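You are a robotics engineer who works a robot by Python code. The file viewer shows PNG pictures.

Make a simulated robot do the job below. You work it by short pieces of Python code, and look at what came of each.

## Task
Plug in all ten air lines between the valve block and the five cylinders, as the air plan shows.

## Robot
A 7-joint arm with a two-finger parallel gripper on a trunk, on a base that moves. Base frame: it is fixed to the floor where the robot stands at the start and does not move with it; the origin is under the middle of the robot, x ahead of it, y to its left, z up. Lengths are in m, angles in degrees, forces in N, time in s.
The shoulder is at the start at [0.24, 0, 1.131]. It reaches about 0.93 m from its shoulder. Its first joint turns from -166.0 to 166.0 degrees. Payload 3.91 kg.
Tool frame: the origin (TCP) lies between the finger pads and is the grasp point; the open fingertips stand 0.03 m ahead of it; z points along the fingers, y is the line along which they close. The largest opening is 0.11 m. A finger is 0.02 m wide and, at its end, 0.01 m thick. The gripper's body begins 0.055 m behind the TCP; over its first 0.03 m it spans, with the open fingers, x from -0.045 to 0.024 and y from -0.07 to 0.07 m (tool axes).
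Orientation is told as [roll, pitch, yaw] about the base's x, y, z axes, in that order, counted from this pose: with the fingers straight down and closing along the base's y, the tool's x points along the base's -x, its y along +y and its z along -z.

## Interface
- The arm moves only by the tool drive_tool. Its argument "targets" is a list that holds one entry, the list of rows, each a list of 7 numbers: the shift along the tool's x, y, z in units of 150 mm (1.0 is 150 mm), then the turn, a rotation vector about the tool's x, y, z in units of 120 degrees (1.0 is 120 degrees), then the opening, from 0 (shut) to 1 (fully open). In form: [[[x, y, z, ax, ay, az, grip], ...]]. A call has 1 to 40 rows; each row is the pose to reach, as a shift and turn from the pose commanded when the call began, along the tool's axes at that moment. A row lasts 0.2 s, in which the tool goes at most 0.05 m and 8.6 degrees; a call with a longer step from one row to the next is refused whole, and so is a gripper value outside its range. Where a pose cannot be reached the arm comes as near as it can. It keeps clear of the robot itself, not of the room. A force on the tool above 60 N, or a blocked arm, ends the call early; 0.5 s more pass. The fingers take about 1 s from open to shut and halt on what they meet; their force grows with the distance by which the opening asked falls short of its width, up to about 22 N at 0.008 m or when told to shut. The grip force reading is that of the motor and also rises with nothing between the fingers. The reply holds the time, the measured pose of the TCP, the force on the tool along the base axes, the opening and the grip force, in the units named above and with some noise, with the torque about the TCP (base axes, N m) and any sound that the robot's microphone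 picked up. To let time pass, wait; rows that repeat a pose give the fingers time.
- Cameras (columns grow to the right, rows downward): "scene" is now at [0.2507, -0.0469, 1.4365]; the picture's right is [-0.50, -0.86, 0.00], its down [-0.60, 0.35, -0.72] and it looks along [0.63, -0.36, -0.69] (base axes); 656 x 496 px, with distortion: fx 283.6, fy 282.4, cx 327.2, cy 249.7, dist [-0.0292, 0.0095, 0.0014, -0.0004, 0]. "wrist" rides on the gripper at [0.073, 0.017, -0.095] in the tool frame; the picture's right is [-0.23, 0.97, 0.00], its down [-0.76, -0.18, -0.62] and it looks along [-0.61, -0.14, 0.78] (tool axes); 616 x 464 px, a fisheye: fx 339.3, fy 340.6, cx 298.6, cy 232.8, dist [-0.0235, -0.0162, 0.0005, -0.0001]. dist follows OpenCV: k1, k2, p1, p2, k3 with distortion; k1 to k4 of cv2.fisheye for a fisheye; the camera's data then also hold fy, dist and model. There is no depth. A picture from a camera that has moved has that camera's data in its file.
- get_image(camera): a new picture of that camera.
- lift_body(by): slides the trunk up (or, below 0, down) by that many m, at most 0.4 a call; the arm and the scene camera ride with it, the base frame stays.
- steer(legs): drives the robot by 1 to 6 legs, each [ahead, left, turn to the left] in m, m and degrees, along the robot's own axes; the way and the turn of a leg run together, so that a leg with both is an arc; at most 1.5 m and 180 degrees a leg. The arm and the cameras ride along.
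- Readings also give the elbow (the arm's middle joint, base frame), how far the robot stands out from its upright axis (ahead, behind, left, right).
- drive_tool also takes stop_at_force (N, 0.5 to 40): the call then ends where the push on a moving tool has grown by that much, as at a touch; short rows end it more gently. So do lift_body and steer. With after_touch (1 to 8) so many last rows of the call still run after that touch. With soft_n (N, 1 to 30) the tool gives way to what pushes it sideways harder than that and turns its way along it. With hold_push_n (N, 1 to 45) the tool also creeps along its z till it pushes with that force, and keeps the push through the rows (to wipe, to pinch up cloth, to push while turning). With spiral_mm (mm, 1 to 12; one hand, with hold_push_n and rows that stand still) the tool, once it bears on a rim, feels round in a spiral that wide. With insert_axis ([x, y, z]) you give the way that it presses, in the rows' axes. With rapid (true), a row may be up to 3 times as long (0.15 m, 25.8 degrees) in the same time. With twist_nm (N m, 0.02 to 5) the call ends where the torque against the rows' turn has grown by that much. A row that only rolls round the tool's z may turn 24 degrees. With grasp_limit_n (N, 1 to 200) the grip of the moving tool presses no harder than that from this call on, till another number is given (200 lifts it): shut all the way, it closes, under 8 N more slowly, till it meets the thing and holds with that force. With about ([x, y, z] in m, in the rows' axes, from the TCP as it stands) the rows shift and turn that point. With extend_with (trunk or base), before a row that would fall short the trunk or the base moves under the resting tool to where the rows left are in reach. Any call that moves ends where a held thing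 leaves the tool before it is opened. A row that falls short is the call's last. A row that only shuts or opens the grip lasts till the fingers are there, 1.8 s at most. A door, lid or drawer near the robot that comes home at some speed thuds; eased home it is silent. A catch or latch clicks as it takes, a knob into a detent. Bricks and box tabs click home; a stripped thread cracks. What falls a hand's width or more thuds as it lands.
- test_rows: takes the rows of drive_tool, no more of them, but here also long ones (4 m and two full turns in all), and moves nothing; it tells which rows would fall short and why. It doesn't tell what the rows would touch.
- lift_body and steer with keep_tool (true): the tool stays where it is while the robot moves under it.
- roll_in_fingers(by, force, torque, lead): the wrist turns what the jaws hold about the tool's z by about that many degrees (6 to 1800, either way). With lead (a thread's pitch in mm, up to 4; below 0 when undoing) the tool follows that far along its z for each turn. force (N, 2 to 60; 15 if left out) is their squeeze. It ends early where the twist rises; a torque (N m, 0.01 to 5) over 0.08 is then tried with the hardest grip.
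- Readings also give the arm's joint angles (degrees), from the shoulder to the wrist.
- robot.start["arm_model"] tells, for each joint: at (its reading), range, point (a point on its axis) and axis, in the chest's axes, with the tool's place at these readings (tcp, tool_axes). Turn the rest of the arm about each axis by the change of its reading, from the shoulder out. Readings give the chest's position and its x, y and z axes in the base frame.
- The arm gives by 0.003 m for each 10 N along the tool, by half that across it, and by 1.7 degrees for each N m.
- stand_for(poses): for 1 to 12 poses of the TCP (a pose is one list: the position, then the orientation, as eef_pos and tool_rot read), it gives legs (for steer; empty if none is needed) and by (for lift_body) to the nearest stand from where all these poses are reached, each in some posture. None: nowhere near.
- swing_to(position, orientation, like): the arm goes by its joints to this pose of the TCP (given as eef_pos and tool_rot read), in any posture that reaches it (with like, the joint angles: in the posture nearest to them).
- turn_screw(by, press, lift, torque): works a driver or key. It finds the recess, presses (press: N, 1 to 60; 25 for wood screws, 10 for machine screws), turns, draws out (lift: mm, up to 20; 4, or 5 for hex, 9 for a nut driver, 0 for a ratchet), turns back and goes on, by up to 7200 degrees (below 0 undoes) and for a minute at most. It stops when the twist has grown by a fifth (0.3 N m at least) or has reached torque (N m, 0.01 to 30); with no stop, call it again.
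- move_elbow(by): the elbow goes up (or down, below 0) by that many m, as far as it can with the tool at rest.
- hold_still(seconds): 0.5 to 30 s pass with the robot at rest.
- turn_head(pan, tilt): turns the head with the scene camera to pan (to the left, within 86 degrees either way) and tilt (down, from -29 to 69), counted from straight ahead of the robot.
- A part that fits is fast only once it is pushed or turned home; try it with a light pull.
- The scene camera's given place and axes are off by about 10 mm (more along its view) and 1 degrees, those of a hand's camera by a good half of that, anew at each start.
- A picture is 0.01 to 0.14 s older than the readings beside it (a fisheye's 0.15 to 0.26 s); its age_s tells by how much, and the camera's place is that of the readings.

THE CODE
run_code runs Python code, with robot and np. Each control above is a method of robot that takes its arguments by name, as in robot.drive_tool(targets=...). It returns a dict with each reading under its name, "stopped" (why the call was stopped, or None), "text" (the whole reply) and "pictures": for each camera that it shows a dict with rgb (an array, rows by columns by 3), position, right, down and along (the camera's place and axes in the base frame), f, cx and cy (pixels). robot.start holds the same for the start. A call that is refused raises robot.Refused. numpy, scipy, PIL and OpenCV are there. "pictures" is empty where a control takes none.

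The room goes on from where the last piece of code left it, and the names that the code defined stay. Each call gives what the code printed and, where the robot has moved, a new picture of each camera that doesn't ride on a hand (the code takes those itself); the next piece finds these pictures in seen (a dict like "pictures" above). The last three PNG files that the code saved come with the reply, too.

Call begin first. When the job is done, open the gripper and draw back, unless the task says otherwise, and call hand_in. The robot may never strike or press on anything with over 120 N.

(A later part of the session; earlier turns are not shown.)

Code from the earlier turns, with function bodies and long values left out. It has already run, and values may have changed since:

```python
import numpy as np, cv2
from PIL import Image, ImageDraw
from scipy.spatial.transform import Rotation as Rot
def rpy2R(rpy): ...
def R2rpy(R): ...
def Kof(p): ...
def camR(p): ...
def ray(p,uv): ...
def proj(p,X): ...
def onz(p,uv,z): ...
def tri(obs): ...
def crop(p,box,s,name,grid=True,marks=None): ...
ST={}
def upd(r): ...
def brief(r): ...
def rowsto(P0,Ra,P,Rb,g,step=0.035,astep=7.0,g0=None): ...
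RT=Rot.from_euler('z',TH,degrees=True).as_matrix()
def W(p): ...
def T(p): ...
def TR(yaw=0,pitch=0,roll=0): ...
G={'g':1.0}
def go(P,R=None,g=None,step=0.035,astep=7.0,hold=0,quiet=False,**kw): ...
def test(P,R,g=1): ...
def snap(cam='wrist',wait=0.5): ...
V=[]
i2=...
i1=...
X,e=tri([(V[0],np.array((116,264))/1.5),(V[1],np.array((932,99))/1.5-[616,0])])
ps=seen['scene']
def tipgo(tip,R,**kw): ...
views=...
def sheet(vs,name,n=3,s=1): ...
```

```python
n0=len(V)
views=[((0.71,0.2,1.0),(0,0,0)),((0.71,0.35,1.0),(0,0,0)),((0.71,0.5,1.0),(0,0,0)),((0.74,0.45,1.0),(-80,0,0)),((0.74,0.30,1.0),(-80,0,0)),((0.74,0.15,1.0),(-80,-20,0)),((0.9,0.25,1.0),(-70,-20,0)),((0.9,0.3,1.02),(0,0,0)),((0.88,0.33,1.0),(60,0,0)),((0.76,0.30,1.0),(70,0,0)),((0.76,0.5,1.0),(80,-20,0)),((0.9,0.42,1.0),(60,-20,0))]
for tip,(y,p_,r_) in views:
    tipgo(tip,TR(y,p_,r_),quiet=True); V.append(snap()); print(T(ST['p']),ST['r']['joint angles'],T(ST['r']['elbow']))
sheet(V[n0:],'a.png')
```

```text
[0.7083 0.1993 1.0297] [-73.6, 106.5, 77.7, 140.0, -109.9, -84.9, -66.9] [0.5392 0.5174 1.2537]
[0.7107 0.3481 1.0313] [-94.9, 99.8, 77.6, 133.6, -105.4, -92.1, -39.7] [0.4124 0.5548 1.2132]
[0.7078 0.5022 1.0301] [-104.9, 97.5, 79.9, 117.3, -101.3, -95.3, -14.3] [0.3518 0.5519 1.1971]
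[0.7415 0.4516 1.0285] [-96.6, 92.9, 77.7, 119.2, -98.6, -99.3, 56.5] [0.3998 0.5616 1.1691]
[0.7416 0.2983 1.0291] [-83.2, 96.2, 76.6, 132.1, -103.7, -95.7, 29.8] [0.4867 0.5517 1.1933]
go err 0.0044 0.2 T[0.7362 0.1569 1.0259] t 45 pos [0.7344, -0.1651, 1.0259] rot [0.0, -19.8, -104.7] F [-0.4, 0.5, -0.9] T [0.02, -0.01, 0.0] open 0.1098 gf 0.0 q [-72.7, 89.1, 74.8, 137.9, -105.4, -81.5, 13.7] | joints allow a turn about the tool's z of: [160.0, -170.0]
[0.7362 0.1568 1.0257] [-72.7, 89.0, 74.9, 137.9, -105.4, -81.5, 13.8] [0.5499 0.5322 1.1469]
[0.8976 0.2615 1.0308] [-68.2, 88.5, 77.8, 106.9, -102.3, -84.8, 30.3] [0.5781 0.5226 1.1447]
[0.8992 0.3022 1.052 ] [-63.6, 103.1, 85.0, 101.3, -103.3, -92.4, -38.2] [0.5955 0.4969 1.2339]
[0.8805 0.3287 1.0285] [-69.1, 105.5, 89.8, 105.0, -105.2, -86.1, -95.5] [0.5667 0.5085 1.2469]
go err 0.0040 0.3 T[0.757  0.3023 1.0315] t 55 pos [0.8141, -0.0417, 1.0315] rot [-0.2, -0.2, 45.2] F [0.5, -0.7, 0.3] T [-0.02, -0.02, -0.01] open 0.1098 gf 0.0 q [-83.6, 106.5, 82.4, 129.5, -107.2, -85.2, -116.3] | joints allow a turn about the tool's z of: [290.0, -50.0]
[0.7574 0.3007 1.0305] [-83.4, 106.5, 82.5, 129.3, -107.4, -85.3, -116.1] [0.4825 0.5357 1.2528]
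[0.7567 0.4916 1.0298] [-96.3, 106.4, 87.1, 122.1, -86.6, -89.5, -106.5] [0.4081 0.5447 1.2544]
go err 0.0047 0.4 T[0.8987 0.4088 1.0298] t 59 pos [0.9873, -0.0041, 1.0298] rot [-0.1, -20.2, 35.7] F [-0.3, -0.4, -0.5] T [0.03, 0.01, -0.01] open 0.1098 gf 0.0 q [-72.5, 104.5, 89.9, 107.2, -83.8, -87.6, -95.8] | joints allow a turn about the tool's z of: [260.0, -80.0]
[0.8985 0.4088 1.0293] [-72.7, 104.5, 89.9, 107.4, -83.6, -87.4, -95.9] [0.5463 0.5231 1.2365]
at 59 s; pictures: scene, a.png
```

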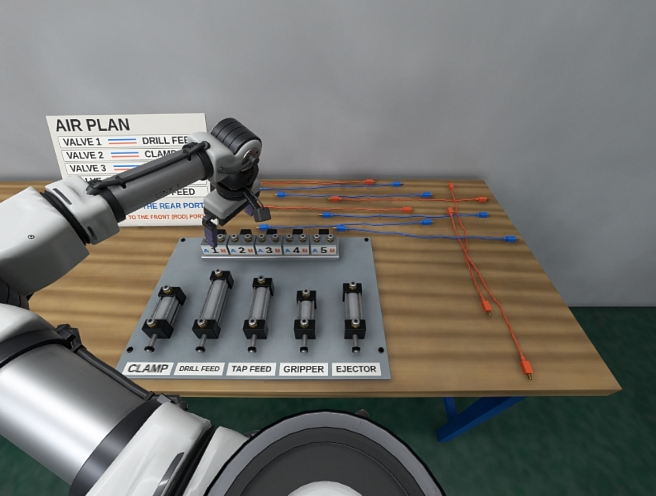

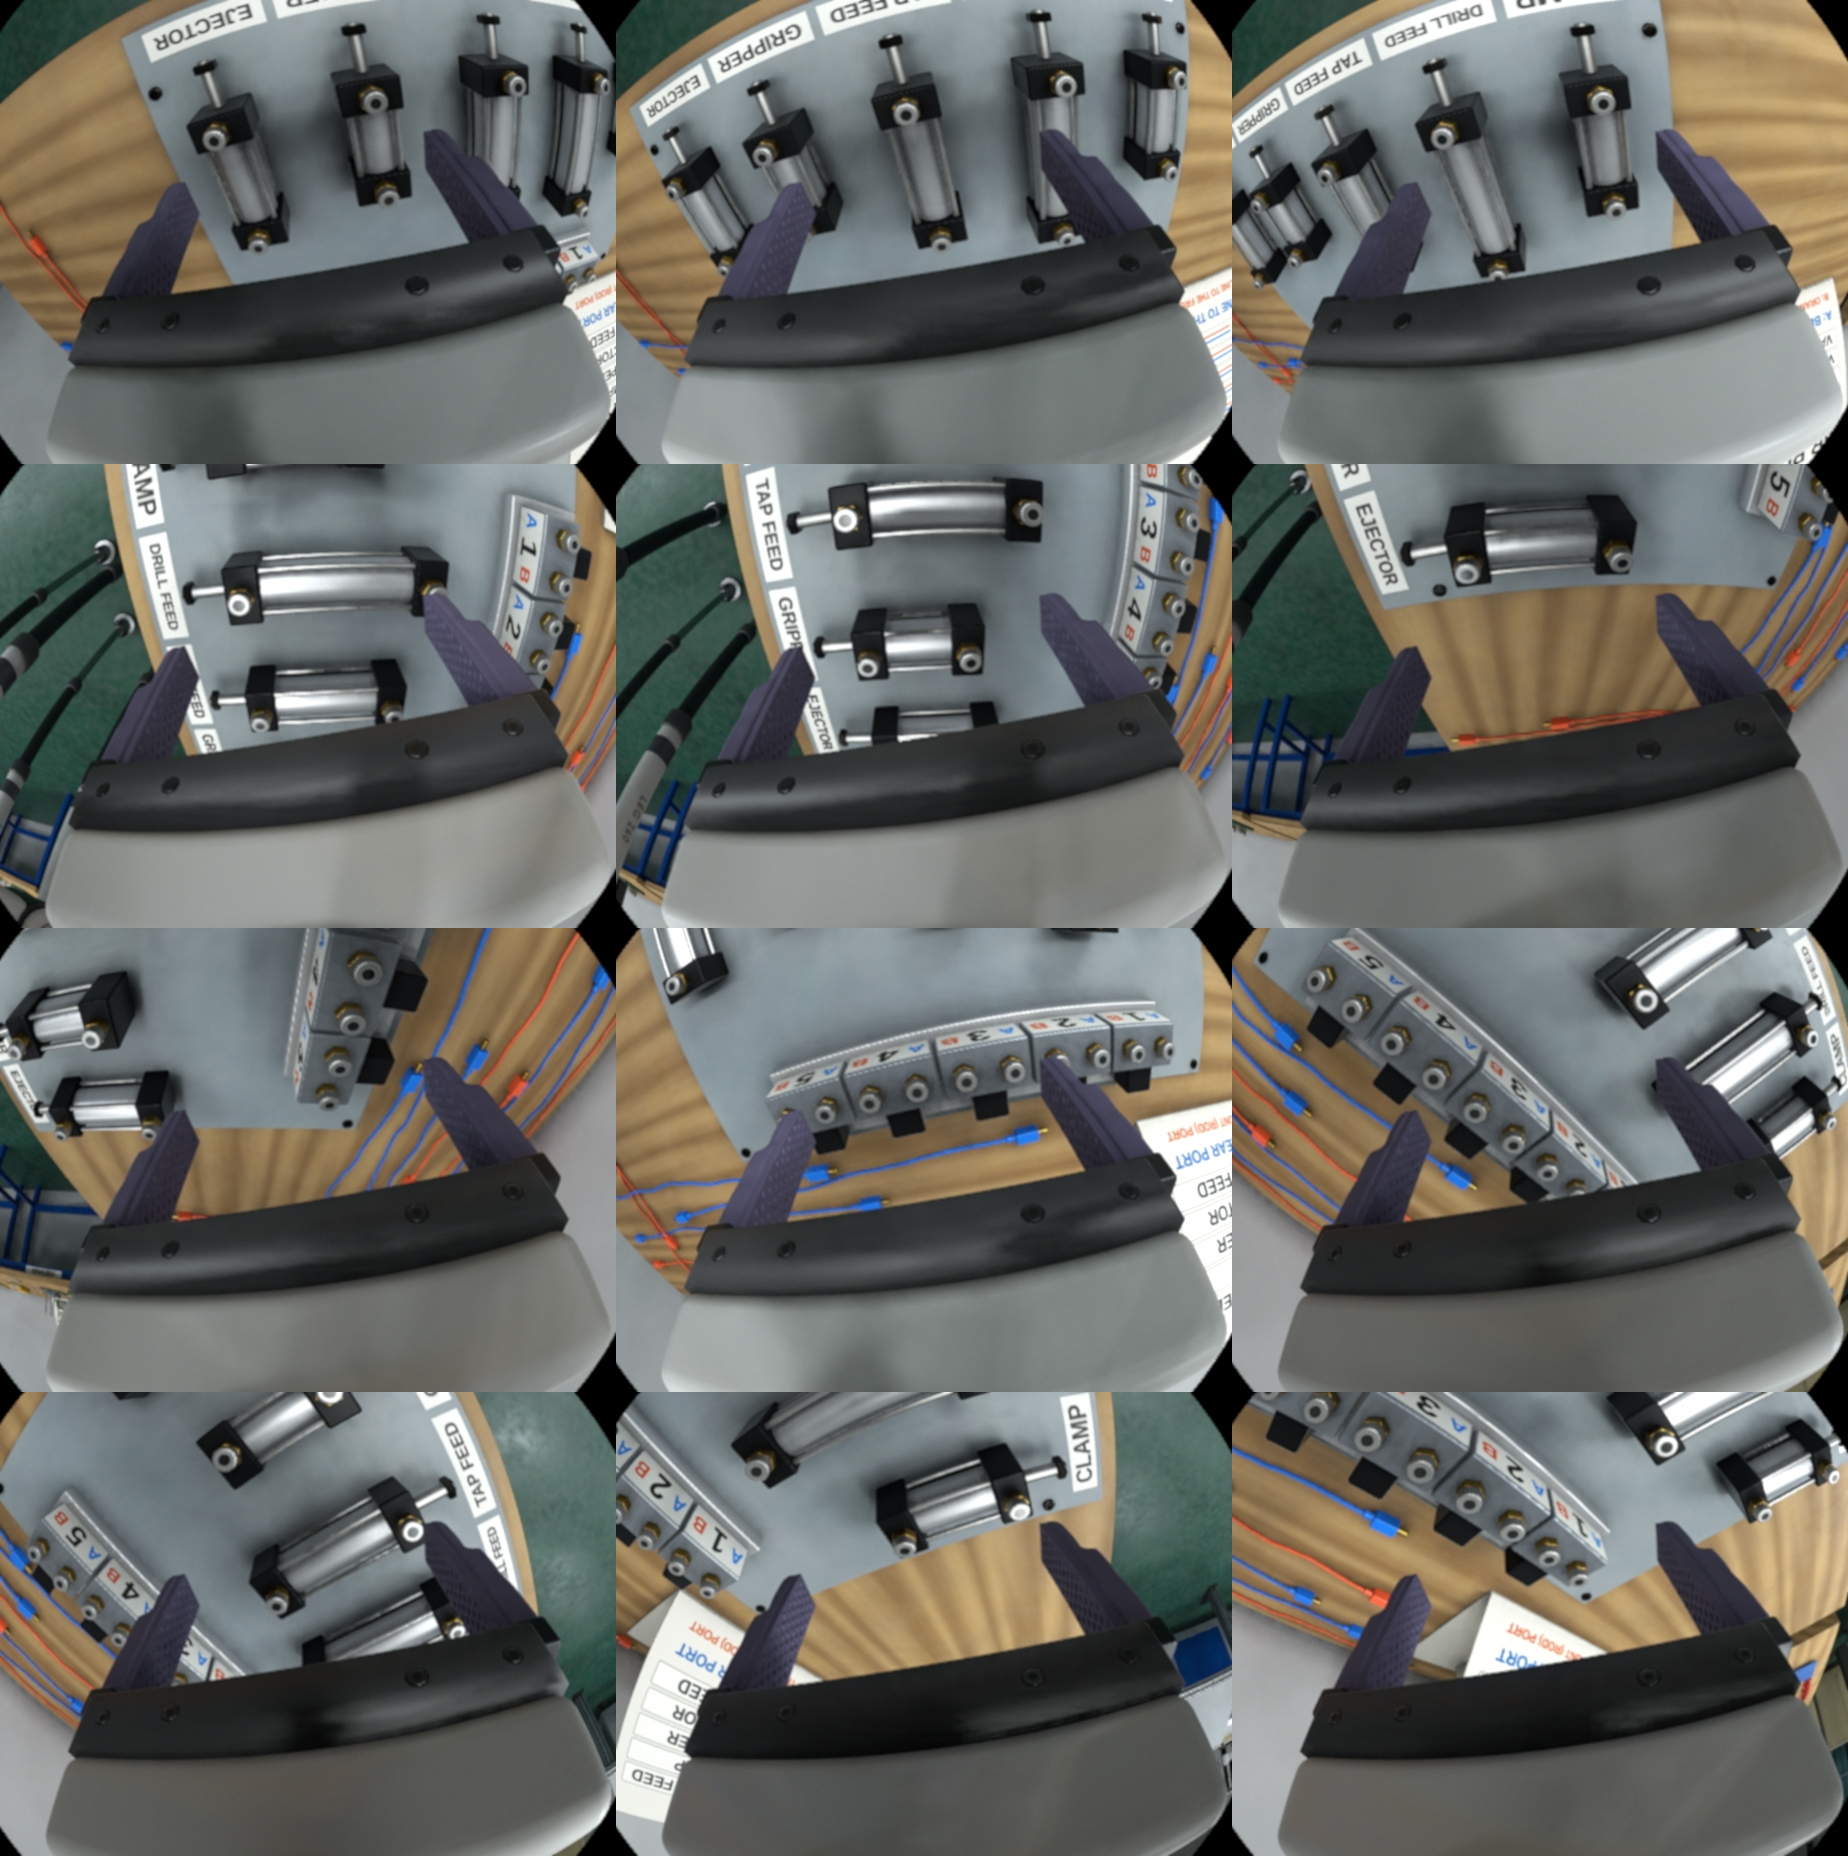

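```python
lib4=r'''
from scipy.optimize import least_squares
CAL={'x':np.zeros(6)}
def cal(p,x=None):
    if x is None: x=CAL['x']
    q=dict(p); Rc=camR(p)
    q['position']=np.array(p['position'])+Rc@x[:3]
    Rn=Rc@Rot.from_rotvec(x[3:6]).as_matrix()
    q['right'],q['down'],q['along']=Rn.T
    return q
def ortho(q,C,half,res,e1=None,e2=None):
    # plane patch about base point C; image x = -v (right), image y = -u (toward the robot)
    if e1 is None: e1=W((0,-1,0)); e2=W((-1,0,0))
    hx,hy=(half,half) if np.isscalar(half) else half
    nx=int(round(hx/res)); ny=int(round(hy/res))
    gx,gy=np.meshgrid(np.arange(-nx,nx+1)*res,np.arange(-ny,ny+1)*res)
    X=C+gx.reshape(-1,1)*e1+gy.reshape(-1,1)*e2
    uv=proj(q,X).astype(np.float32).reshape(2*ny+1,2*nx+1,2)
    im=cv2.remap(q['rgb'],uv[...,0],uv[...,1],cv2.INTER_CUBIC)
    return im,(lambda x,y: C+(x-nx)*res*e1+(y-ny)*res*e2)
_res=0.00025
_g=np.arange(-22,23)*_res; _r=np.hypot(*np.meshgrid(_g,_g))
_tp=cv2.GaussianBlur(np.where(_r<0.0027,0.,1.).astype(np.float32),(0,0),2.5); _mk=(_r<0.0052).astype(np.float32)
def findport(q,C,search=0.008):
    im,f=ortho(q,C,search+0.0055,_res)
    g=im.astype(np.float32).mean(2)
    m=cv2.matchTemplate(g,_tp,cv2.TM_CCOEFF_NORMED,mask=_mk); m[~np.isfinite(m)]=0
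    y,x=np.unravel_index(m.argmax(),m.shape); s=m[y,x]
    if not(0<y<m.shape[0]-1 and 0<x<m.shape[1]-1): return None,0,None
    dx=.5*(m[y,x-1]-m[y,x+1])/(m[y,x-1]-2*s+m[y,x+1]); dy=.5*(m[y-1,x]-m[y+1,x])/(m[y-1,x]-2*s+m[y+1,x])
    X=f(x+dx+22,y+dy+22)
    return proj(q,X),s,X
'''
open('lib4.py','w').write(lib4); exec(lib4)
PT={}
for i,k in enumerate(['1A','1B','2A','2B','3A','3B','4A','4B','5A','5B']): PT[k]=np.array([0.9275,0.4995-0.0334*i,0.942])
for k,(u,v) in {'clR':(.7782,.5506),'clF':(.695,.552),'drR':(.8218,.4542),'drF':(.6952,.4537),'taR':(.8047,.348),'taF':(.6954,.3484),'grR':(.7676,.2453),'grF':(.6996,.2458),'ejR':(.7881,.1474),'ejF':(.6972,.1468)}.items(): PT[k]=np.array([u+.002,v+.004,0.94])
mask=np.ones((464,616),np.uint8)
cv2.fillPoly(mask,[np.array([(0,330),(80,290),(105,285),(150,205),(175,178),(192,180),(203,215),(182,285),(470,235),(420,170),(420,125),(445,122),(490,155),(540,225),(616,215),(616,464),(0,464)])],0)
mask=cv2.erode(mask,np.ones((15,15),np.uint8),borderValue=0)
def detect(search,thr=0.8):
    O=[]
    for i,v in enumerate(V):
        q=cal(v)
        for k,P in PT.items():
            X=W(P); uv=proj(q,X); d=X-q['position']; dist=np.linalg.norm(d)
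            if not(0<=uv[0]<615 and 0<=uv[1]<463) or not mask[int(uv[1]),int(uv[0])] or dist>0.3 or -d[2]/dist<0.6: continue
            uv2,s,_=findport(q,X,search)
            if s>thr: O.append((i,k,uv2,s))
    return O
def BA(O):
    ks=list(PT)
    def res(x):
        qs=[cal(v,x[:6]) for v in V]; P=x[6:].reshape(-1,3)
        return np.concatenate([proj(qs[i],W(P[ks.index(k)]))-uv for i,k,uv,s in O])
    s=least_squares(res,np.r_[CAL['x'],np.array([PT[k] for k in ks]).ravel()],loss='soft_l1',f_scale=0.7,x_scale=0.001)
    CAL['x']=s.x[:6]
    for j,k in enumerate(ks): PT[k]=s.x[6+3*j:9+3*j]
    e=s.fun.reshape(-1,2); print(len(O),'rms',np.sqrt((e**2).sum(1).mean()),'med',np.median(np.linalg.norm(e,axis=1)),CAL['x'][:3],np.degrees(CAL['x'][3:]))
    return e
O=detect(0.012); e=BA(O)
O=detect(0.004); e=BA(O)
for k in PT: print(k,PT[k],sum(o[1]==k for o in O))
for i in range(len(V)):
    m=[j for j,o in enumerate(O) if o[0]==i]
    if m: print(i,len(m),e[m].mean(0),e[m].std(0))
```

```text
120 rms 1.307501911774343 med 0.8973416693498342 [-0.0013  0.007  -0.0058] [-0.2351 -0.243  -0.0367]
123 rms 1.297734735999558 med 0.9018535996645269 [-0.0011  0.0074 -0.0063] [-0.2523 -0.258  -0.0795]
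1A [0.93   0.4989 0.9522] 6
1B [0.9303 0.465  0.9521] 6
2A [0.9309 0.4312 0.952 ] 5
2B [0.9309 0.397  0.9526] 7
3A [0.9312 0.3631 0.9522] 7
3B [0.9315 0.329  0.9521] 8
4A [0.932  0.295  0.9521] 9
4B [0.9318 0.2617 0.9535] 6
5A [0.9317 0.2278 0.9538] 6
5B [0.932  0.1941 0.9538] 4
clR [0.7816 0.5458 0.9442] 7
clF [  7.3249   3.3721 -18.449 ] 1
drR [0.8284 0.4466 0.9428] 3
drF [0.7027 0.4451 0.9442] 5
taR [0.8084 0.3459 0.9446] 9
taF [0.7031 0.345  0.9448] 7
grR [0.7741 0.246  0.9451] 8
grF [0.7041 0.245  0.9442] 7
ejR [0.7949 0.1459 0.9447] 6
ejF [0.7051 0.1454 0.9447] 6
0 4 [ 0.2409 -0.1576] [0.6891 0.2131]
1 8 [0.7158 1.776 ] [0.3803 0.2145]
2 9 [0.8653 0.0876] [0.3388 0.3949]
3 7 [-0.1897  0.4663] [0.1858 0.2468]
4 3 [1.3285 1.7898] [0.3301 0.0551]
5 3 [-0.8366 -0.2794] [0.4325 0.2243]
6 2 [-0.8329  1.5261] [0.0843 0.1774]
7 1 [ 4.7681 -0.0796] [0. 0.]
8 5 [-0.0524  0.1179] [0.6396 0.1895]
9 6 [0.2332 0.7432] [0.5565 0.3315]
10 4 [-0.3597  0.0452] [0.0764 0.0177]
11 5 [0.3247 0.5003] [0.4445 0.2282]
12 6 [ 0.4066 -0.5757] [0.3214 0.2741]
13 4 [-0.1713  0.1753] [0.2072 0.1988]
14 6 [-0.2702 -0.6511] [0.4332 0.7895]
15 9 [-0.5188 -0.8562] [0.3862 0.5939]
16 2 [0.8955 0.776 ] [1.2962 0.194 ]
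17 6 [-1.6526 -0.1003] [0.6706 0.439 ]
18 9 [-0.4168  0.0974] [0.5629 0.1842]
19 9 [-0.179  -0.8892] [0.2214 0.6616]
20 5 [-0.0814 -0.318 ] [0.1124 0.1327]
21 2 [-2.0526 -0.3341] [0.409  0.3867]
22 8 [ 0.6698 -1.4956] [0.3318 0.4357]
at 59 s; pictures: none, as the robot has not moved
```

```python
PT['clF']=np.array([0.702,0.545,0.9445])
tipgo((0.85,0.0,1.0),TR(0,0,0))
FI=[]
for g in (1.0,0.6,0.3,0.0):
    go(ST['p'],g=g,hold=3,quiet=True); p=snap(); p['o']=ST['o']; FI.append(p); print(ST['o'],ST['r']['gripper_force'])
def toolpts(p,pts): return p['tp']+np.array(pts)@p['tR'].T
ims=[]
for p in FI:
    o=p['o']/2
    pts=[(sx*0.01,sy*o,z) for sx in(1,-1) for sy in (1,-1) for z in (0.03,0)]
    ims.append(np.array(crop(p,(130,90,500,300),2.5,None,marks=proj(cal(p),toolpts(p,pts)))))
Image.fromarray(np.vstack([np.hstack(ims[:2]),np.hstack(ims[2:])])).save('a.png')
```

```text
go err 0.0044 0.6 T[ 0.8473 -0.0004  1.0265] t 62 pos [0.7696, -0.3544, 1.0265] rot [0.4, 0.2, -25.1] F [0.4, 0.0, -0.1] T [-0.01, 0.0, 0.01] open 0.1098 gf 0.2 q [-29.5, 100.7, 85.8, 106.3, -101.4, -91.5, -77.1] | joints allow a turn about the tool's z of: [250.0, -100.0]
0.1098 0.2
0.0661 0.1
0.0333 0.1
0.0 15.0
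at 70 s; pictures: scene, a.png
```

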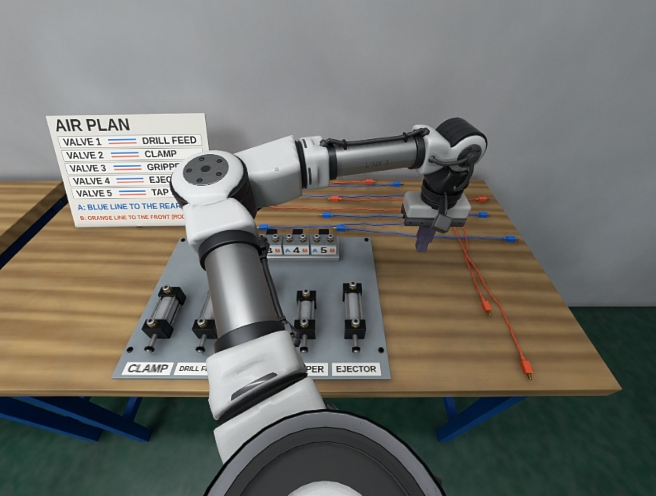

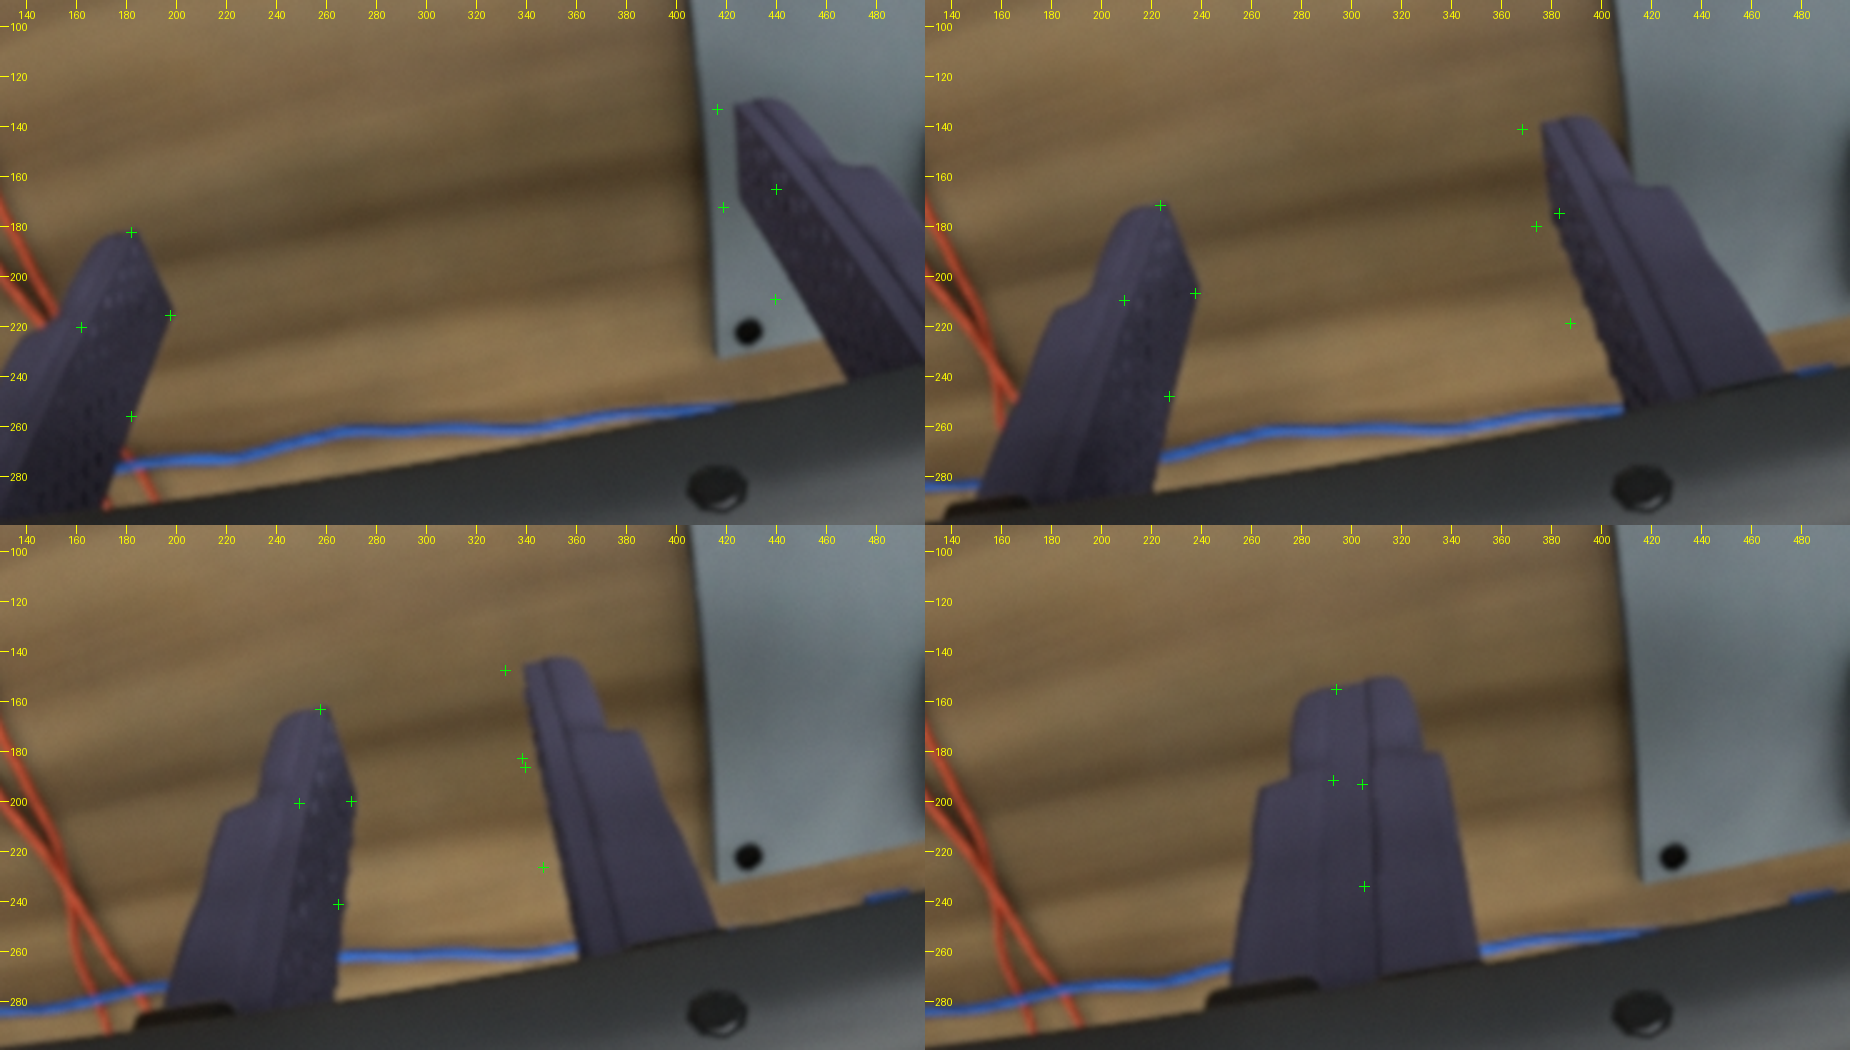

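```python
cs=np.array([(v['position']-v['tp'])@v['tR'] for v in V]); print(cs.mean(0),cs.std(0))
rs=Rot.from_matrix([v['tR'].T@camR(v) for v in V]); print((rs.mean().inv()*rs).as_rotvec(degrees=True).std(0))
FO=[(0,1,-1,(184.7,181.5)),(0,1,1,(422.7,131.1)),(0,-1,-1,(199.1,215.5)),(0,-1,1,(425.9,169.5)),(1,1,-1,(225.9,171.1)),(1,1,1,(375.5,138.7)),(1,-1,-1,(239.1,205.5)),(1,-1,1,(380.7,175.9)),(2,1,-1,(260.7,162.3)),(2,1,1,(338.7,145.1)),(2,-1,-1,(271.5,199.5))]
O=detect(0.006)
def BA2(O,wf,intr=False,pv=True):
    ks=list(PT); nk=len(ks); nv=len(V)
    byv={i:[o for o in O if o[0]==i] for i in range(nv)}
    def res(x):
        P=x[12:12+3*nk].reshape(-1,3); D=x[12+3*nk:].reshape(-1,6); out=[]
        def mk(v):
            q=cal(v,x[:6])
            if intr: q['f']*=1+x[8]; q['fy']*=1+x[8]; q['cx']+=x[9]*300; q['cy']+=x[10]*300
            return q
        for i in range(nv):
            if not byv[i]: continue
            q=mk(V[i])
            X=W(P[[ks.index(o[1]) for o in byv[i]]])
            if pv: X=Rot.from_rotvec(D[i,3:]).apply(X-V[i]['tp'])+V[i]['tp']+D[i,:3]
            out.append(((proj(q,X)-np.array([o[2] for o in byv[i]]))/0.3).ravel())
        for j,sx,sy,uv in FO:
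            p=FI[j]; out.append(wf*(proj(mk(p),toolpts(p,(sx*(0.01+x[7]),sy*(p['o']/2+x[6]),0.03+x[11])))-uv))
        out.append(x[6:12]/np.array([.002,.001,.02,.02,.02,.002]))
        out.append((D/np.array([.0004]*3+[.002]*3)).ravel())
        return np.concatenate(out)
    s=least_squares(res,np.r_[CAL['x'],np.zeros(6),np.array([PT[k] for k in ks]).ravel(),np.zeros(6*nv)],loss='soft_l1',f_scale=2,x_scale=0.001,max_nfev=15)
    x=s.x; D=x[12+3*nk:].reshape(-1,6); n=2*len(O)
    print('cost',s.cost,'px',0.3*s.fun[:n].std(),'cal',x[:3]*1000,np.degrees(x[3:6]),'extra',x[6:12],'D',D[:,:3].std(0)*1000,np.degrees(D[:,3:].std(0)))
    if wf>0.1: print((s.fun[n:n+22]/wf).round(1))
    return x[:6],{k:x[12+3*j:15+3*j] for j,k in enumerate(ks)},D
a=BA2(O,0.01); b=BA2(O,1.5); c=BA2(O,1.5,True)
for k in PT: print(k,a[1][k],b[1][k],c[1][k])
```

```text
[ 0.0725  0.0174 -0.0951] [0.0009 0.001  0.0008]
[0.0823 0.0767 0.0951]
cost 70.56222235324067 px 0.11052649226006121 cal [-1.8556  7.5331 -6.1585] [-0.1287 -0.1361  0.0587] extra [ 0. -0.  0. -0.  0.  0.] D [0.5215 0.5472 0.5274] [0.0554 0.0502 0.0574]
cost 109.15911580426797 px 0.11280662377157291 cal [-3.1822  7.8217 -5.9777] [-0.0979 -0.1449  0.193 ] extra [ 0.0014 -0.     -0.     -0.      0.      0.0016] D [0.8573 0.5741 0.5663] [0.0564 0.0561 0.0537]
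[-1.2  0.3 -0.9  0.1 -0.1 -0.9 -1.9  0.1 -1.1 -0.2 -0.6  0.1 -0.4  0.2 -0.8  1.5 -1.9  0.2 -0.2  0.3 -0.5 -0.8]
cost 106.19466858160567 px 0.11170782396395827 cal [-3.2503  8.2564 -6.5145] [-0.2494 -0.0815  0.2077] extra [ 0.0014 -0.0001  0.0026  0.0009  0.0054  0.0015] D [0.839  0.5629 0.5369] [0.0598 0.0542 0.0596]
[-1.2  0.4 -0.9  0.1 -0.1 -0.8 -1.9  0.1 -1.  -0.2 -0.6  0.1 -0.4  0.2 -0.8  1.5 -1.8  0.2 -0.2  0.3 -0.5 -0.8]
1A [0.9302 0.4992 0.9521] [0.9305 0.4982 0.952 ] [0.9305 0.4983 0.9517]
1B [0.9305 0.4652 0.952 ] [0.9307 0.4642 0.952 ] [0.9307 0.4643 0.9518]
2A [0.9308 0.4313 0.952 ] [0.9309 0.4302 0.9519] [0.9309 0.4302 0.9518]
2B [0.9309 0.3972 0.952 ] [0.931  0.396  0.9519] [0.931  0.3961 0.9518]
3A [0.9311 0.3632 0.9518] [0.9312 0.362  0.9517] [0.9312 0.3621 0.9516]
3B [0.9314 0.3292 0.9519] [0.9313 0.328  0.9517] [0.9314 0.328  0.9515]
4A [0.9316 0.2952 0.9519] [0.9315 0.294  0.9517] [0.9316 0.2939 0.9515]
4B [0.9317 0.2612 0.9521] [0.9315 0.26   0.9519] [0.9316 0.2599 0.9517]
5A [0.9318 0.2272 0.9522] [0.9316 0.226  0.952 ] [0.9316 0.2259 0.9518]
5B [0.932  0.1933 0.9523] [0.9317 0.192  0.9521] [0.9318 0.1919 0.9518]
clR [0.7816 0.5455 0.9441] [0.7819 0.5446 0.9442] [0.7818 0.5445 0.9441]
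clF [0.7018 0.5452 0.9437] [0.7022 0.5445 0.9439] [0.7021 0.5444 0.9438]
drR [0.8274 0.4459 0.9436] [0.8275 0.445  0.9438] [0.8275 0.4449 0.9437]
drF [0.7024 0.4449 0.9442] [0.7024 0.4442 0.9444] [0.7023 0.4442 0.9444]
taR [0.8082 0.3456 0.944 ] [0.808  0.3446 0.9439] [0.808  0.3446 0.9439]
taF [0.7031 0.345  0.9446] [0.7029 0.3443 0.9446] [0.7029 0.3443 0.9445]
grR [0.7738 0.2456 0.9443] [0.7735 0.2446 0.9441] [0.7735 0.2447 0.9441]
grF [0.7039 0.2452 0.9443] [0.7036 0.2444 0.9441] [0.7036 0.2444 0.944 ]
ejR [0.7946 0.1455 0.944 ] [0.7942 0.1444 0.9436] [0.7941 0.1445 0.9435]
ejF [0.7049 0.1447 0.9438] [0.7043 0.1439 0.9435] [0.7042 0.1438 0.9432]
at 70 s; pictures: none, as the robot has not moved
```

```python
for i in range(4):
    p=snap(); print(p['tp'],R2rpy(p['tR']),p['position'],(p['position']-p['tp'])@p['tR'],p['along'])
print((cs-cs.mean(0))*1000)
CM=cs.mean(0); CR=rs.mean().as_matrix()
def fromtool(v):
    q=dict(v); q['position']=v['tp']+v['tR']@CM; q['right'],q['down'],q['along']=(v['tR']@CR).T; return q
Vorig=V; FIorig=FI
V=[fromtool(v) for v in Vorig]; FI=[fromtool(v) for v in FIorig]
a2=BA2(O,0.01); b2=BA2(O,1.5)
V=Vorig; FI=FIorig
```

```text
[ 0.7696 -0.3544  1.0263] [  0.4   0.1 -24.9] [ 0.7102 -0.3069  1.1209] [ 0.074   0.0187 -0.0943] [ 0.4924 -0.3787 -0.7837]
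[ 0.7696 -0.3544  1.0263] [  0.4   0.1 -24.9] [ 0.7102 -0.3069  1.1209] [ 0.074   0.0187 -0.0943] [ 0.4924 -0.3787 -0.7836]
[ 0.7696 -0.3544  1.0263] [  0.4   0.1 -24.9] [ 0.7102 -0.3069  1.1209] [ 0.074   0.0187 -0.0943] [ 0.4924 -0.3787 -0.7836]
[ 0.7696 -0.3543  1.0263] [  0.4   0.1 -24.9] [ 0.7102 -0.3069  1.121 ] [ 0.074   0.0186 -0.0944] [ 0.4924 -0.3787 -0.7836]
[[-0.0531  0.6515  0.8997]
 [ 1.1337 -0.1168 -0.001 ]
 [ 0.8423 -0.2473  1.4541]
 [-0.4394  1.6644 -0.3038]
 [ 1.5785 -0.4436  1.1018]
 [-0.0312  0.9183 -0.3664]
 [ 0.7207  0.4964  0.3987]
 [ 0.8031 -2.2189  0.7253]
 [ 1.1501  0.0283 -0.2887]
 [ 0.607  -1.1715 -0.5776]
 [ 0.2382  0.8766  1.0937]
 [-1.2823  0.5547 -0.198 ]
 [-1.1763  1.3905 -0.1341]
 [ 0.2028  0.5544 -1.038 ]
 [-1.3481  0.19   -0.7972]
 [-0.6594 -0.719  -1.3969]
 [ 0.669  -0.0786  0.2784]
 [ 1.4108  0.4506 -1.7316]
 [-0.3774  0.3026 -0.0881]
 [-0.8178  0.1542 -0.523 ]
 [-1.1555 -0.436  -0.142 ]
 [-0.5664  0.2118  0.5506]
 [-1.4494 -3.0123  1.0842]]
cost 72.04875403681604 px 0.09729824417129021 cal [-2.328   8.346  -7.3302] [-0.2037 -0.1198  0.0871] extra [ 0. -0. -0. -0.  0. -0.] D [0.6378 0.5636 0.4231] [0.0562 0.0607 0.0601]
cost 82.2568019652587 px 0.09718809187026074 cal [-2.4893  8.0366 -7.1716] [-0.2081 -0.1327  0.1368] extra [ 0.0008 -0.0002 -0.      0.     -0.     -0.0025] D [0.6247 0.5744 0.4358] [0.0557 0.0605 0.0609]
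[-1.2  0.   0.7  0.1 -0.1 -1.2 -0.5  0.1 -0.2 -0.6  0.2  0.1  0.3 -0.2 -0.1  1.5 -0.5 -0.1 -0.2  0.5  0.7 -1.1]
at 72 s; pictures: scene
```

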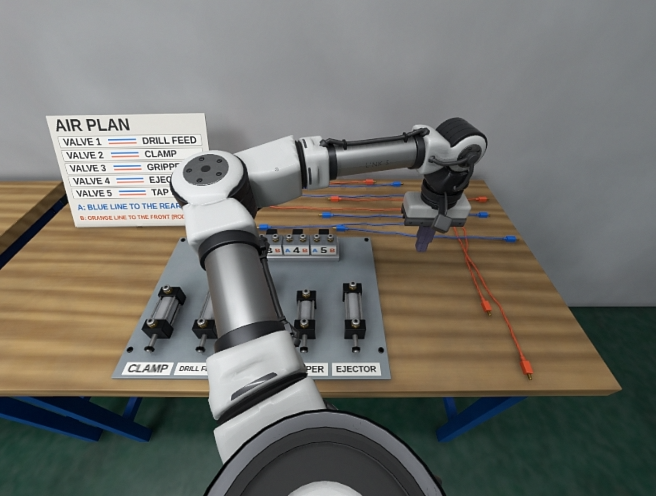

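```python
def fuse(v):
    q=dict(v)
    R2=camR(v)@CR.T; p2=np.array(v['position'])-R2@CM
    Rm=Rot.from_matrix([R2,v['tR']]).mean().as_matrix()
    q['tR']=Rm; q['tp']=(p2+v['tp'])/2
    return fromtool(q)
V=[fuse(v) for v in Vorig]; FI=[fuse(v) for v in FIorig]
b3=BA2(O,1.0)
CAL['x']=b3[0]; PT.update(b3[1])
for k in PT: print(k,PT[k])
def snap(cam='wrist',wait=0.5):
    if wait: upd(robot.hold_still(seconds=wait))
    r=robot.get_image(camera=cam); p=dict(r['pictures'][cam]); p['tp']=ST['p'].copy(); p['tR']=ST['R'].copy(); p['o']=ST['o']
    return cal(fuse(p)) if cam=='wrist' else p
q=cal(V[0]); CAMT=(q['position']-q['tp'])@q['tR']; CAMR=q['tR'].T@camR(q); print(CAMT,CAMR)
C={'p':ST['p'].copy(),'R':ST['R'].copy()}
def sync(w=1.0):
    C['p']=C['p']+(ST['p']-C['p'])*w
    C['R']=C['R']@Rot.from_rotvec(Rot.from_matrix(C['R'].T@ST['R']).as_rotvec()*w).as_matrix()
LOG=[]
def go(P=None,R=None,g=None,step=0.035,astep=7.0,hold=0,quiet=True,blend=0.25,**kw):
    if P is None: P=C['p']
    if R is None: R=C['R']
    if g is None: g=G['g']
    G['g']=g; P=np.array(P,float)
    while True:
        rows=rowsto(C['p'],C['R'],P,R,g,step,astep)
        last=len(rows)+hold<=40
        rows=rows+[rows[-1]]*hold if last else rows[:34]
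        r=upd(robot.drive_tool(targets=[rows],**kw))
        C['p']=C['p']+C['R']@np.array(rows[-1][:3])*0.15; C['R']=C['R']@Rot.from_rotvec(np.array(rows[-1][3:6])*120,degrees=True).as_matrix()
        short='out of reach' in r['text']
        if last or r['stopped'] or short: break
    e=np.linalg.norm(ST['p']-P); ea=np.degrees(Rot.from_matrix(ST['R'].T@R).magnitude())
    r['short']=short; r['e']=e
    if r['stopped'] or short or 'hold_push_n' in kw or 'soft_n' in kw: sync()
    else: sync(blend)
    snd=[l for l in r['text'].split('\n') if any(w in l for w in('sound','heard','click','thud'))]
    if not quiet or r['stopped'] or e>0.005 or ea>2 or snd: print('go err %.4f %.1f T%s'%(e,ea,T(ST['p'])),brief(r))
    return r
def rel(d,**kw): return go(C['p']+W(d),blend=0,**kw)
def test(P,R,g=1):
    return robot.test_rows(targets=[rowsto(C['p'],C['R'],P,R,g,0.1,20)])['text']
tipgo((0.85,0.0,0.90),TR(),g=0,quiet=False)
r=rel((0,0,-0.035),step=0.002,stop_at_force=3)
upd(robot.hold_still(seconds=0.5)); print(brief(ST['r']))
```

```text
cost 52.15024057168104 px 0.0944076770073919 cal [-2.3233  7.7344 -6.6113] [-0.1699 -0.1401  0.1119] extra [ 0.0008 -0.0002  0.      0.     -0.     -0.0019] D [0.3956 0.3959 0.3847] [0.0452 0.0534 0.0465]
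[-1.4  0.   0.4  0.1 -0.4 -1.2 -0.7  0.1 -0.5 -0.6 -0.1  0.1  0.  -0.2 -0.4  1.5 -0.8 -0.1 -0.5  0.5  0.4 -1.1]
1A [0.9302 0.4988 0.9526]
1B [0.9304 0.4648 0.9526]
2A [0.9307 0.4308 0.9525]
2B [0.9309 0.3967 0.9525]
3A [0.9311 0.3627 0.9523]
3B [0.9313 0.3286 0.9523]
4A [0.9316 0.2946 0.9523]
4B [0.9317 0.2606 0.9525]
5A [0.9318 0.2265 0.9525]
5B [0.932  0.1926 0.9526]
clR [0.7817 0.5452 0.9445]
clF [0.7019 0.5449 0.9442]
drR [0.8273 0.4455 0.9442]
drF [0.7023 0.4447 0.9445]
taR [0.8081 0.3451 0.9443]
taF [0.7029 0.3447 0.9447]
grR [0.7737 0.2449 0.9444]
grF [0.7036 0.2446 0.9444]
ejR [0.7944 0.1447 0.9442]
ejF [0.7045 0.1438 0.9439]
[ 0.0712  0.0147 -0.105 ] [[-0.2304 -0.7594 -0.6085]
 [ 0.9731 -0.1793 -0.1447]
 [ 0.0007 -0.6254  0.7803]]
go err 0.0016 0.2 T[ 0.8501 -0.0006  0.9315] t 73 pos [0.7721, -0.3558, 0.9315] rot [-0.1, -0.1, -24.9] F [0.2, 0.5, -0.1] T [0.01, 0.02, 0.03] open 0.0000 gf 16.5 q [-29.2, 94.8, 94.7, 107.4, -93.3, -84.0, -77.6] | joints allow a turn about the tool's z of: [250.0, -90.0]
go err 0.0145 0.2 T[0.8506 0.0009 0.9098] t 76 pos [0.7732, -0.3546, 0.9098] rot [-0.1, -0.1, -24.9] F [-0.2, 0.2, 0.6] T [0.02, -0.02, -0.02] open 0.0000 gf 15.9 q [-29.1, 92.9, 96.5, 107.2, -90.9, -82.8, -77.7] STOPPED: stopped in row 13: the force on the tool changed by as much as was asked; the commanded pose now lies on the row's line, as far along as the tool got | joints allow a turn about the tool's z of: [250.0, -90.0] / stopped in row 13: the force on the tool changed by as much as was asked; the commanded pose now lies on the row's line, as far along as the tool got
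t 76 pos [0.7732, -0.3546, 0.9098] rot [-0.1, -0.1, -24.9] F [0.2, 0.7, 0.1] T [0.01, 0.0, 0.0] open 0.0000 gf 16.0 q [-29.1, 92.9, 96.5, 107.3, -90.9, -82.8, -77.7] | mean force: [-0.38, -0.22, 0.22]
at 76 s; pictures: scene
```

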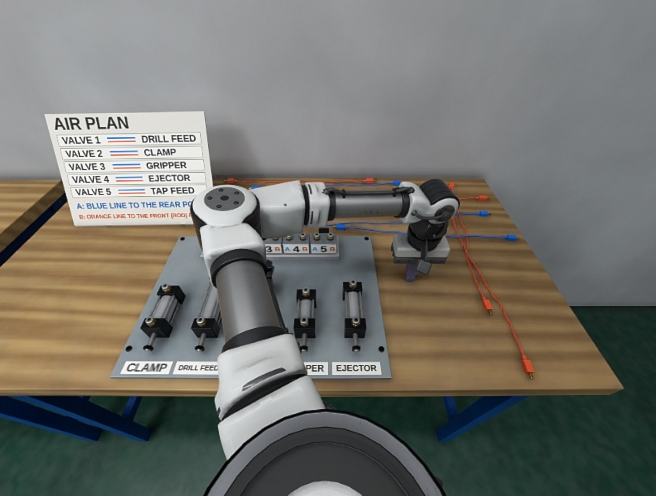

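```python
import re
def meanF(t=0.6):
    r=upd(robot.hold_still(seconds=t)); m=re.search(r'mean force: \[(.*?)\]',r['text'])
    return np.array([float(s) for s in m.group(1).split(',')])
for i in range(5):
    rel((0,0,-0.0005)); F=meanF(); print(C['p'][2],ST['p'][2],F)
    if F[2]>4: break
rel((0,0,0.1))
go(g=1,hold=2)
S=[]
for tip in [(0.68,-0.17,1.02),(0.82,-0.17,1.02),(0.98,-0.17,1.02),(1.05,-0.12,1.02),(1.08,0.05,1.02),(1.08,0.2,1.02),(1.08,0.35,1.02)]:
    tipgo(tip,TR(0,-10)); S.append(snap()); print(T(ST['p']),ST['r']['joint angles'],T(ST['r']['elbow']))
sheet(S,'a.png')
```

```text
0.9093000000000001 0.9098 [ 0.38 -0.2   2.12]
0.9088000000000002 0.9098 [0.78 2.21 5.18]
[ 0.6757 -0.1689  1.0509] [-1.9, 109.0, 85.3, 114.9, -99.9, -90.1, -113.9] [0.7503 0.176  1.2655]
[ 0.8141 -0.1668  1.0497] [-4.9, 105.6, 88.4, 96.9, -95.7, -90.0, -92.5] [0.7589 0.1943 1.2415]
[ 0.9788 -0.1704  1.05  ] [4.0, 102.4, 92.4, 60.7, -93.0, -89.6, -64.9] [0.7551 0.1416 1.2161]
[ 1.0448 -0.1219  1.0505] [4.4, 101.4, 93.2, 46.7, -92.8, -89.1, -50.9] [0.7625 0.1378 1.2091]
[1.0742 0.0496 1.0514] [-17.7, 101.4, 90.3, 61.2, -93.4, -87.9, -43.6] [0.757  0.2768 1.2122]
[1.0755 0.2003 1.0492] [-34.3, 101.4, 89.7, 67.2, -95.0, -86.3, -33.2] [0.7223 0.3705 1.214 ]
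[1.0731 0.3485 1.0507] [-44.8, 100.1, 88.5, 61.7, -95.3, -86.5, -17.3] [0.686  0.425  1.2081]
at 95 s; pictures: scene, a.png
```

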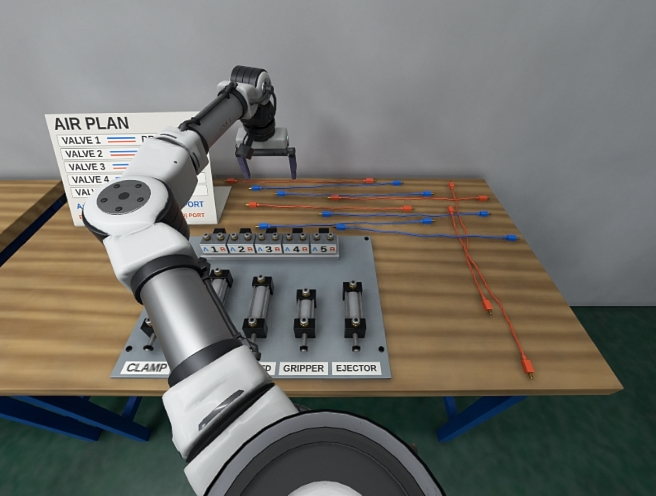

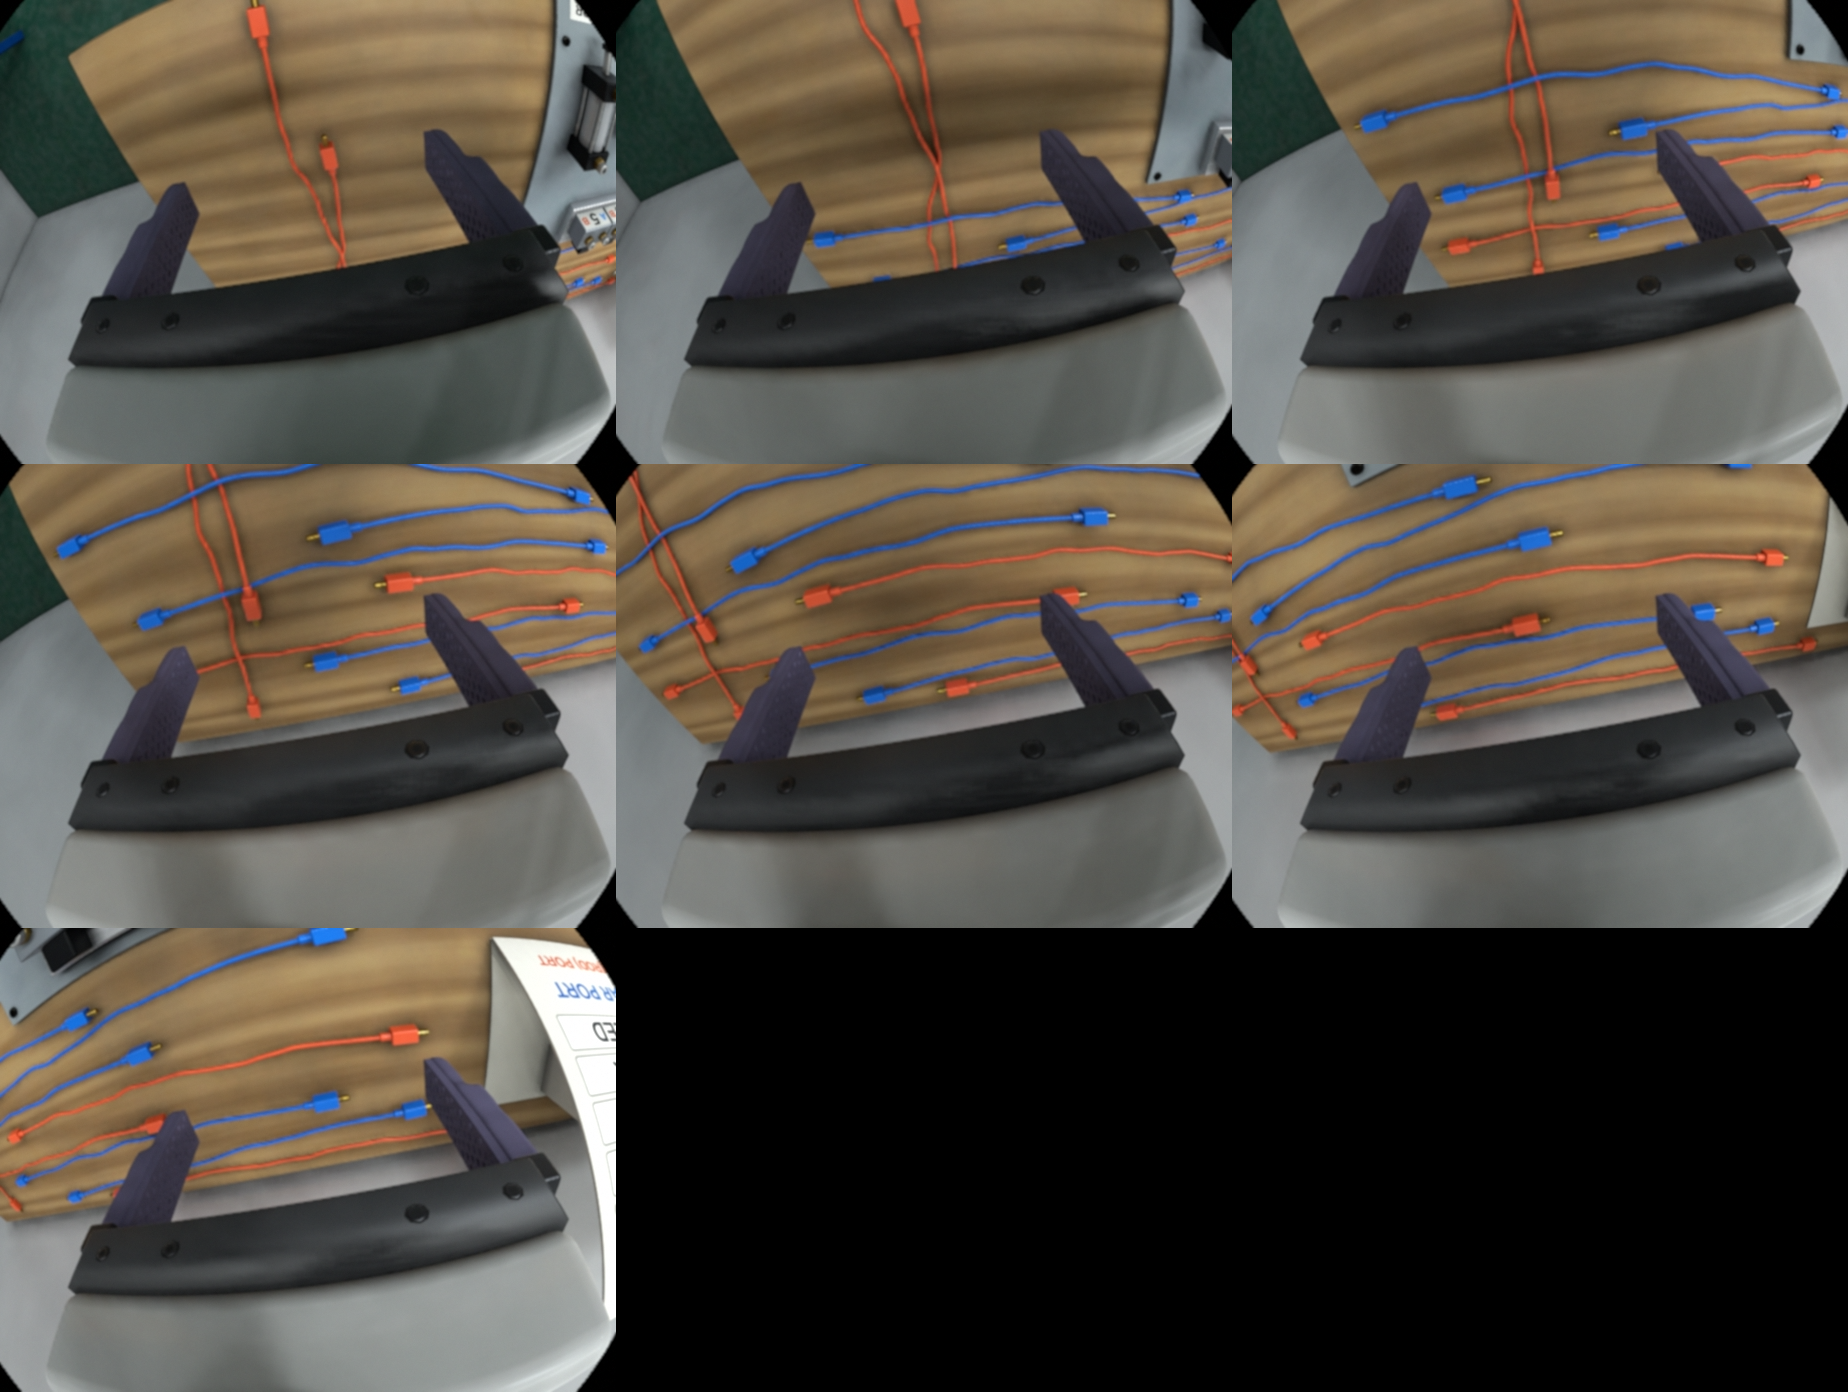

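```python
ZT=0.880
def mosaic(vs,u0,u1,v0,v1,z,res,name,marks=None):
    us=np.arange(u1,u0,-res); vv=np.arange(v1,v0,-res)
    gv,gu=np.meshgrid(vv,us); X=W(np.c_[gu.ravel(),gv.ravel(),np.full(gu.size,z)])
    best=np.full(gu.shape,1e9); out=np.zeros(gu.shape+(3,),np.uint8)
    for q in vs:
        uv=proj(q,X).astype(np.float32).reshape(gu.shape+(2,))
        im=cv2.remap(q['rgb'],uv[...,0],uv[...,1],cv2.INTER_CUBIC)
        mk=gmask(q) if q['model']=='fisheye' else np.ones(q['rgb'].shape[:2],np.uint8)
        m=cv2.remap(mk,uv[...,0],uv[...,1],cv2.INTER_NEAREST)>0
        m&=(((X-q['position'])@q['along'])>0.01).reshape(gu.shape)
        d=np.linalg.norm(X-q['position'],axis=1).reshape(gu.shape)
        s=m&(d<best); out[s]=im[s]; best[s]=d[s]
    im=Image.fromarray(out); d=ImageDraw.Draw(im)
    st=0.05 if res>0.0003 else 0.01
    for u in np.arange(np.ceil(u0/st)*st,u1,st): y=(u1-u)/res; d.line([0,y,10,y],fill='yellow'); d.text((12,y-5),'%.2f'%u,fill='yellow')
    for v in np.arange(np.ceil(v0/st)*st,v1,st): x=(v1-v)/res; d.line([x,0,x,10],fill='yellow'); d.text((x-10,12),'%.2f'%v,fill='yellow')
    for m in (marks if marks is not None else []):
        x=(v1-m[1])/res; y=(u1-m[0])/res; d.line([x-5,y,x+5,y],fill='lime'); d.line([x,y-5,x,y+5],fill='lime')
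    if name: im.save(name)
    return im
def projT(pts):  # tool-frame points -> wrist pixels
    q=dict(Vorig[0]); q['position']=CAMT; q['right'],q['down'],q['along']=CAMR.T
    return proj(q,pts)
def gmask(q):
    m=np.ones((464,616),np.uint8); o=q.get('o',0.11)/2
    cv2.fillPoly(m,[np.array([(0,330),(80,292),(545,222),(616,215),(616,464),(0,464)])],0)
    for s in(1,-1):
        pts=[(x,s*(o+y),z) for x in(-.011,.011) for y,z in((-0.001,0.031),(0.012,0.031),(0.02,0.008),(0.022,-0.055),(-0.001,-0.055))]
        cv2.fillConvexPoly(m,cv2.convexHull(projT(pts).astype(np.int32)),0)
    yy,xx=np.mgrid[:464,:616]; m[np.hypot(xx-298.6,yy-232.8)>325]=0
    return cv2.erode(m,np.ones((5,5),np.uint8),borderValue=0)
mosaic(S+[cal(v) for v in V[1:3]],0.56,1.34,-0.42,0.62,0.885,0.0006,'a.png')
```

```text
at 95 s; pictures: a.png
```

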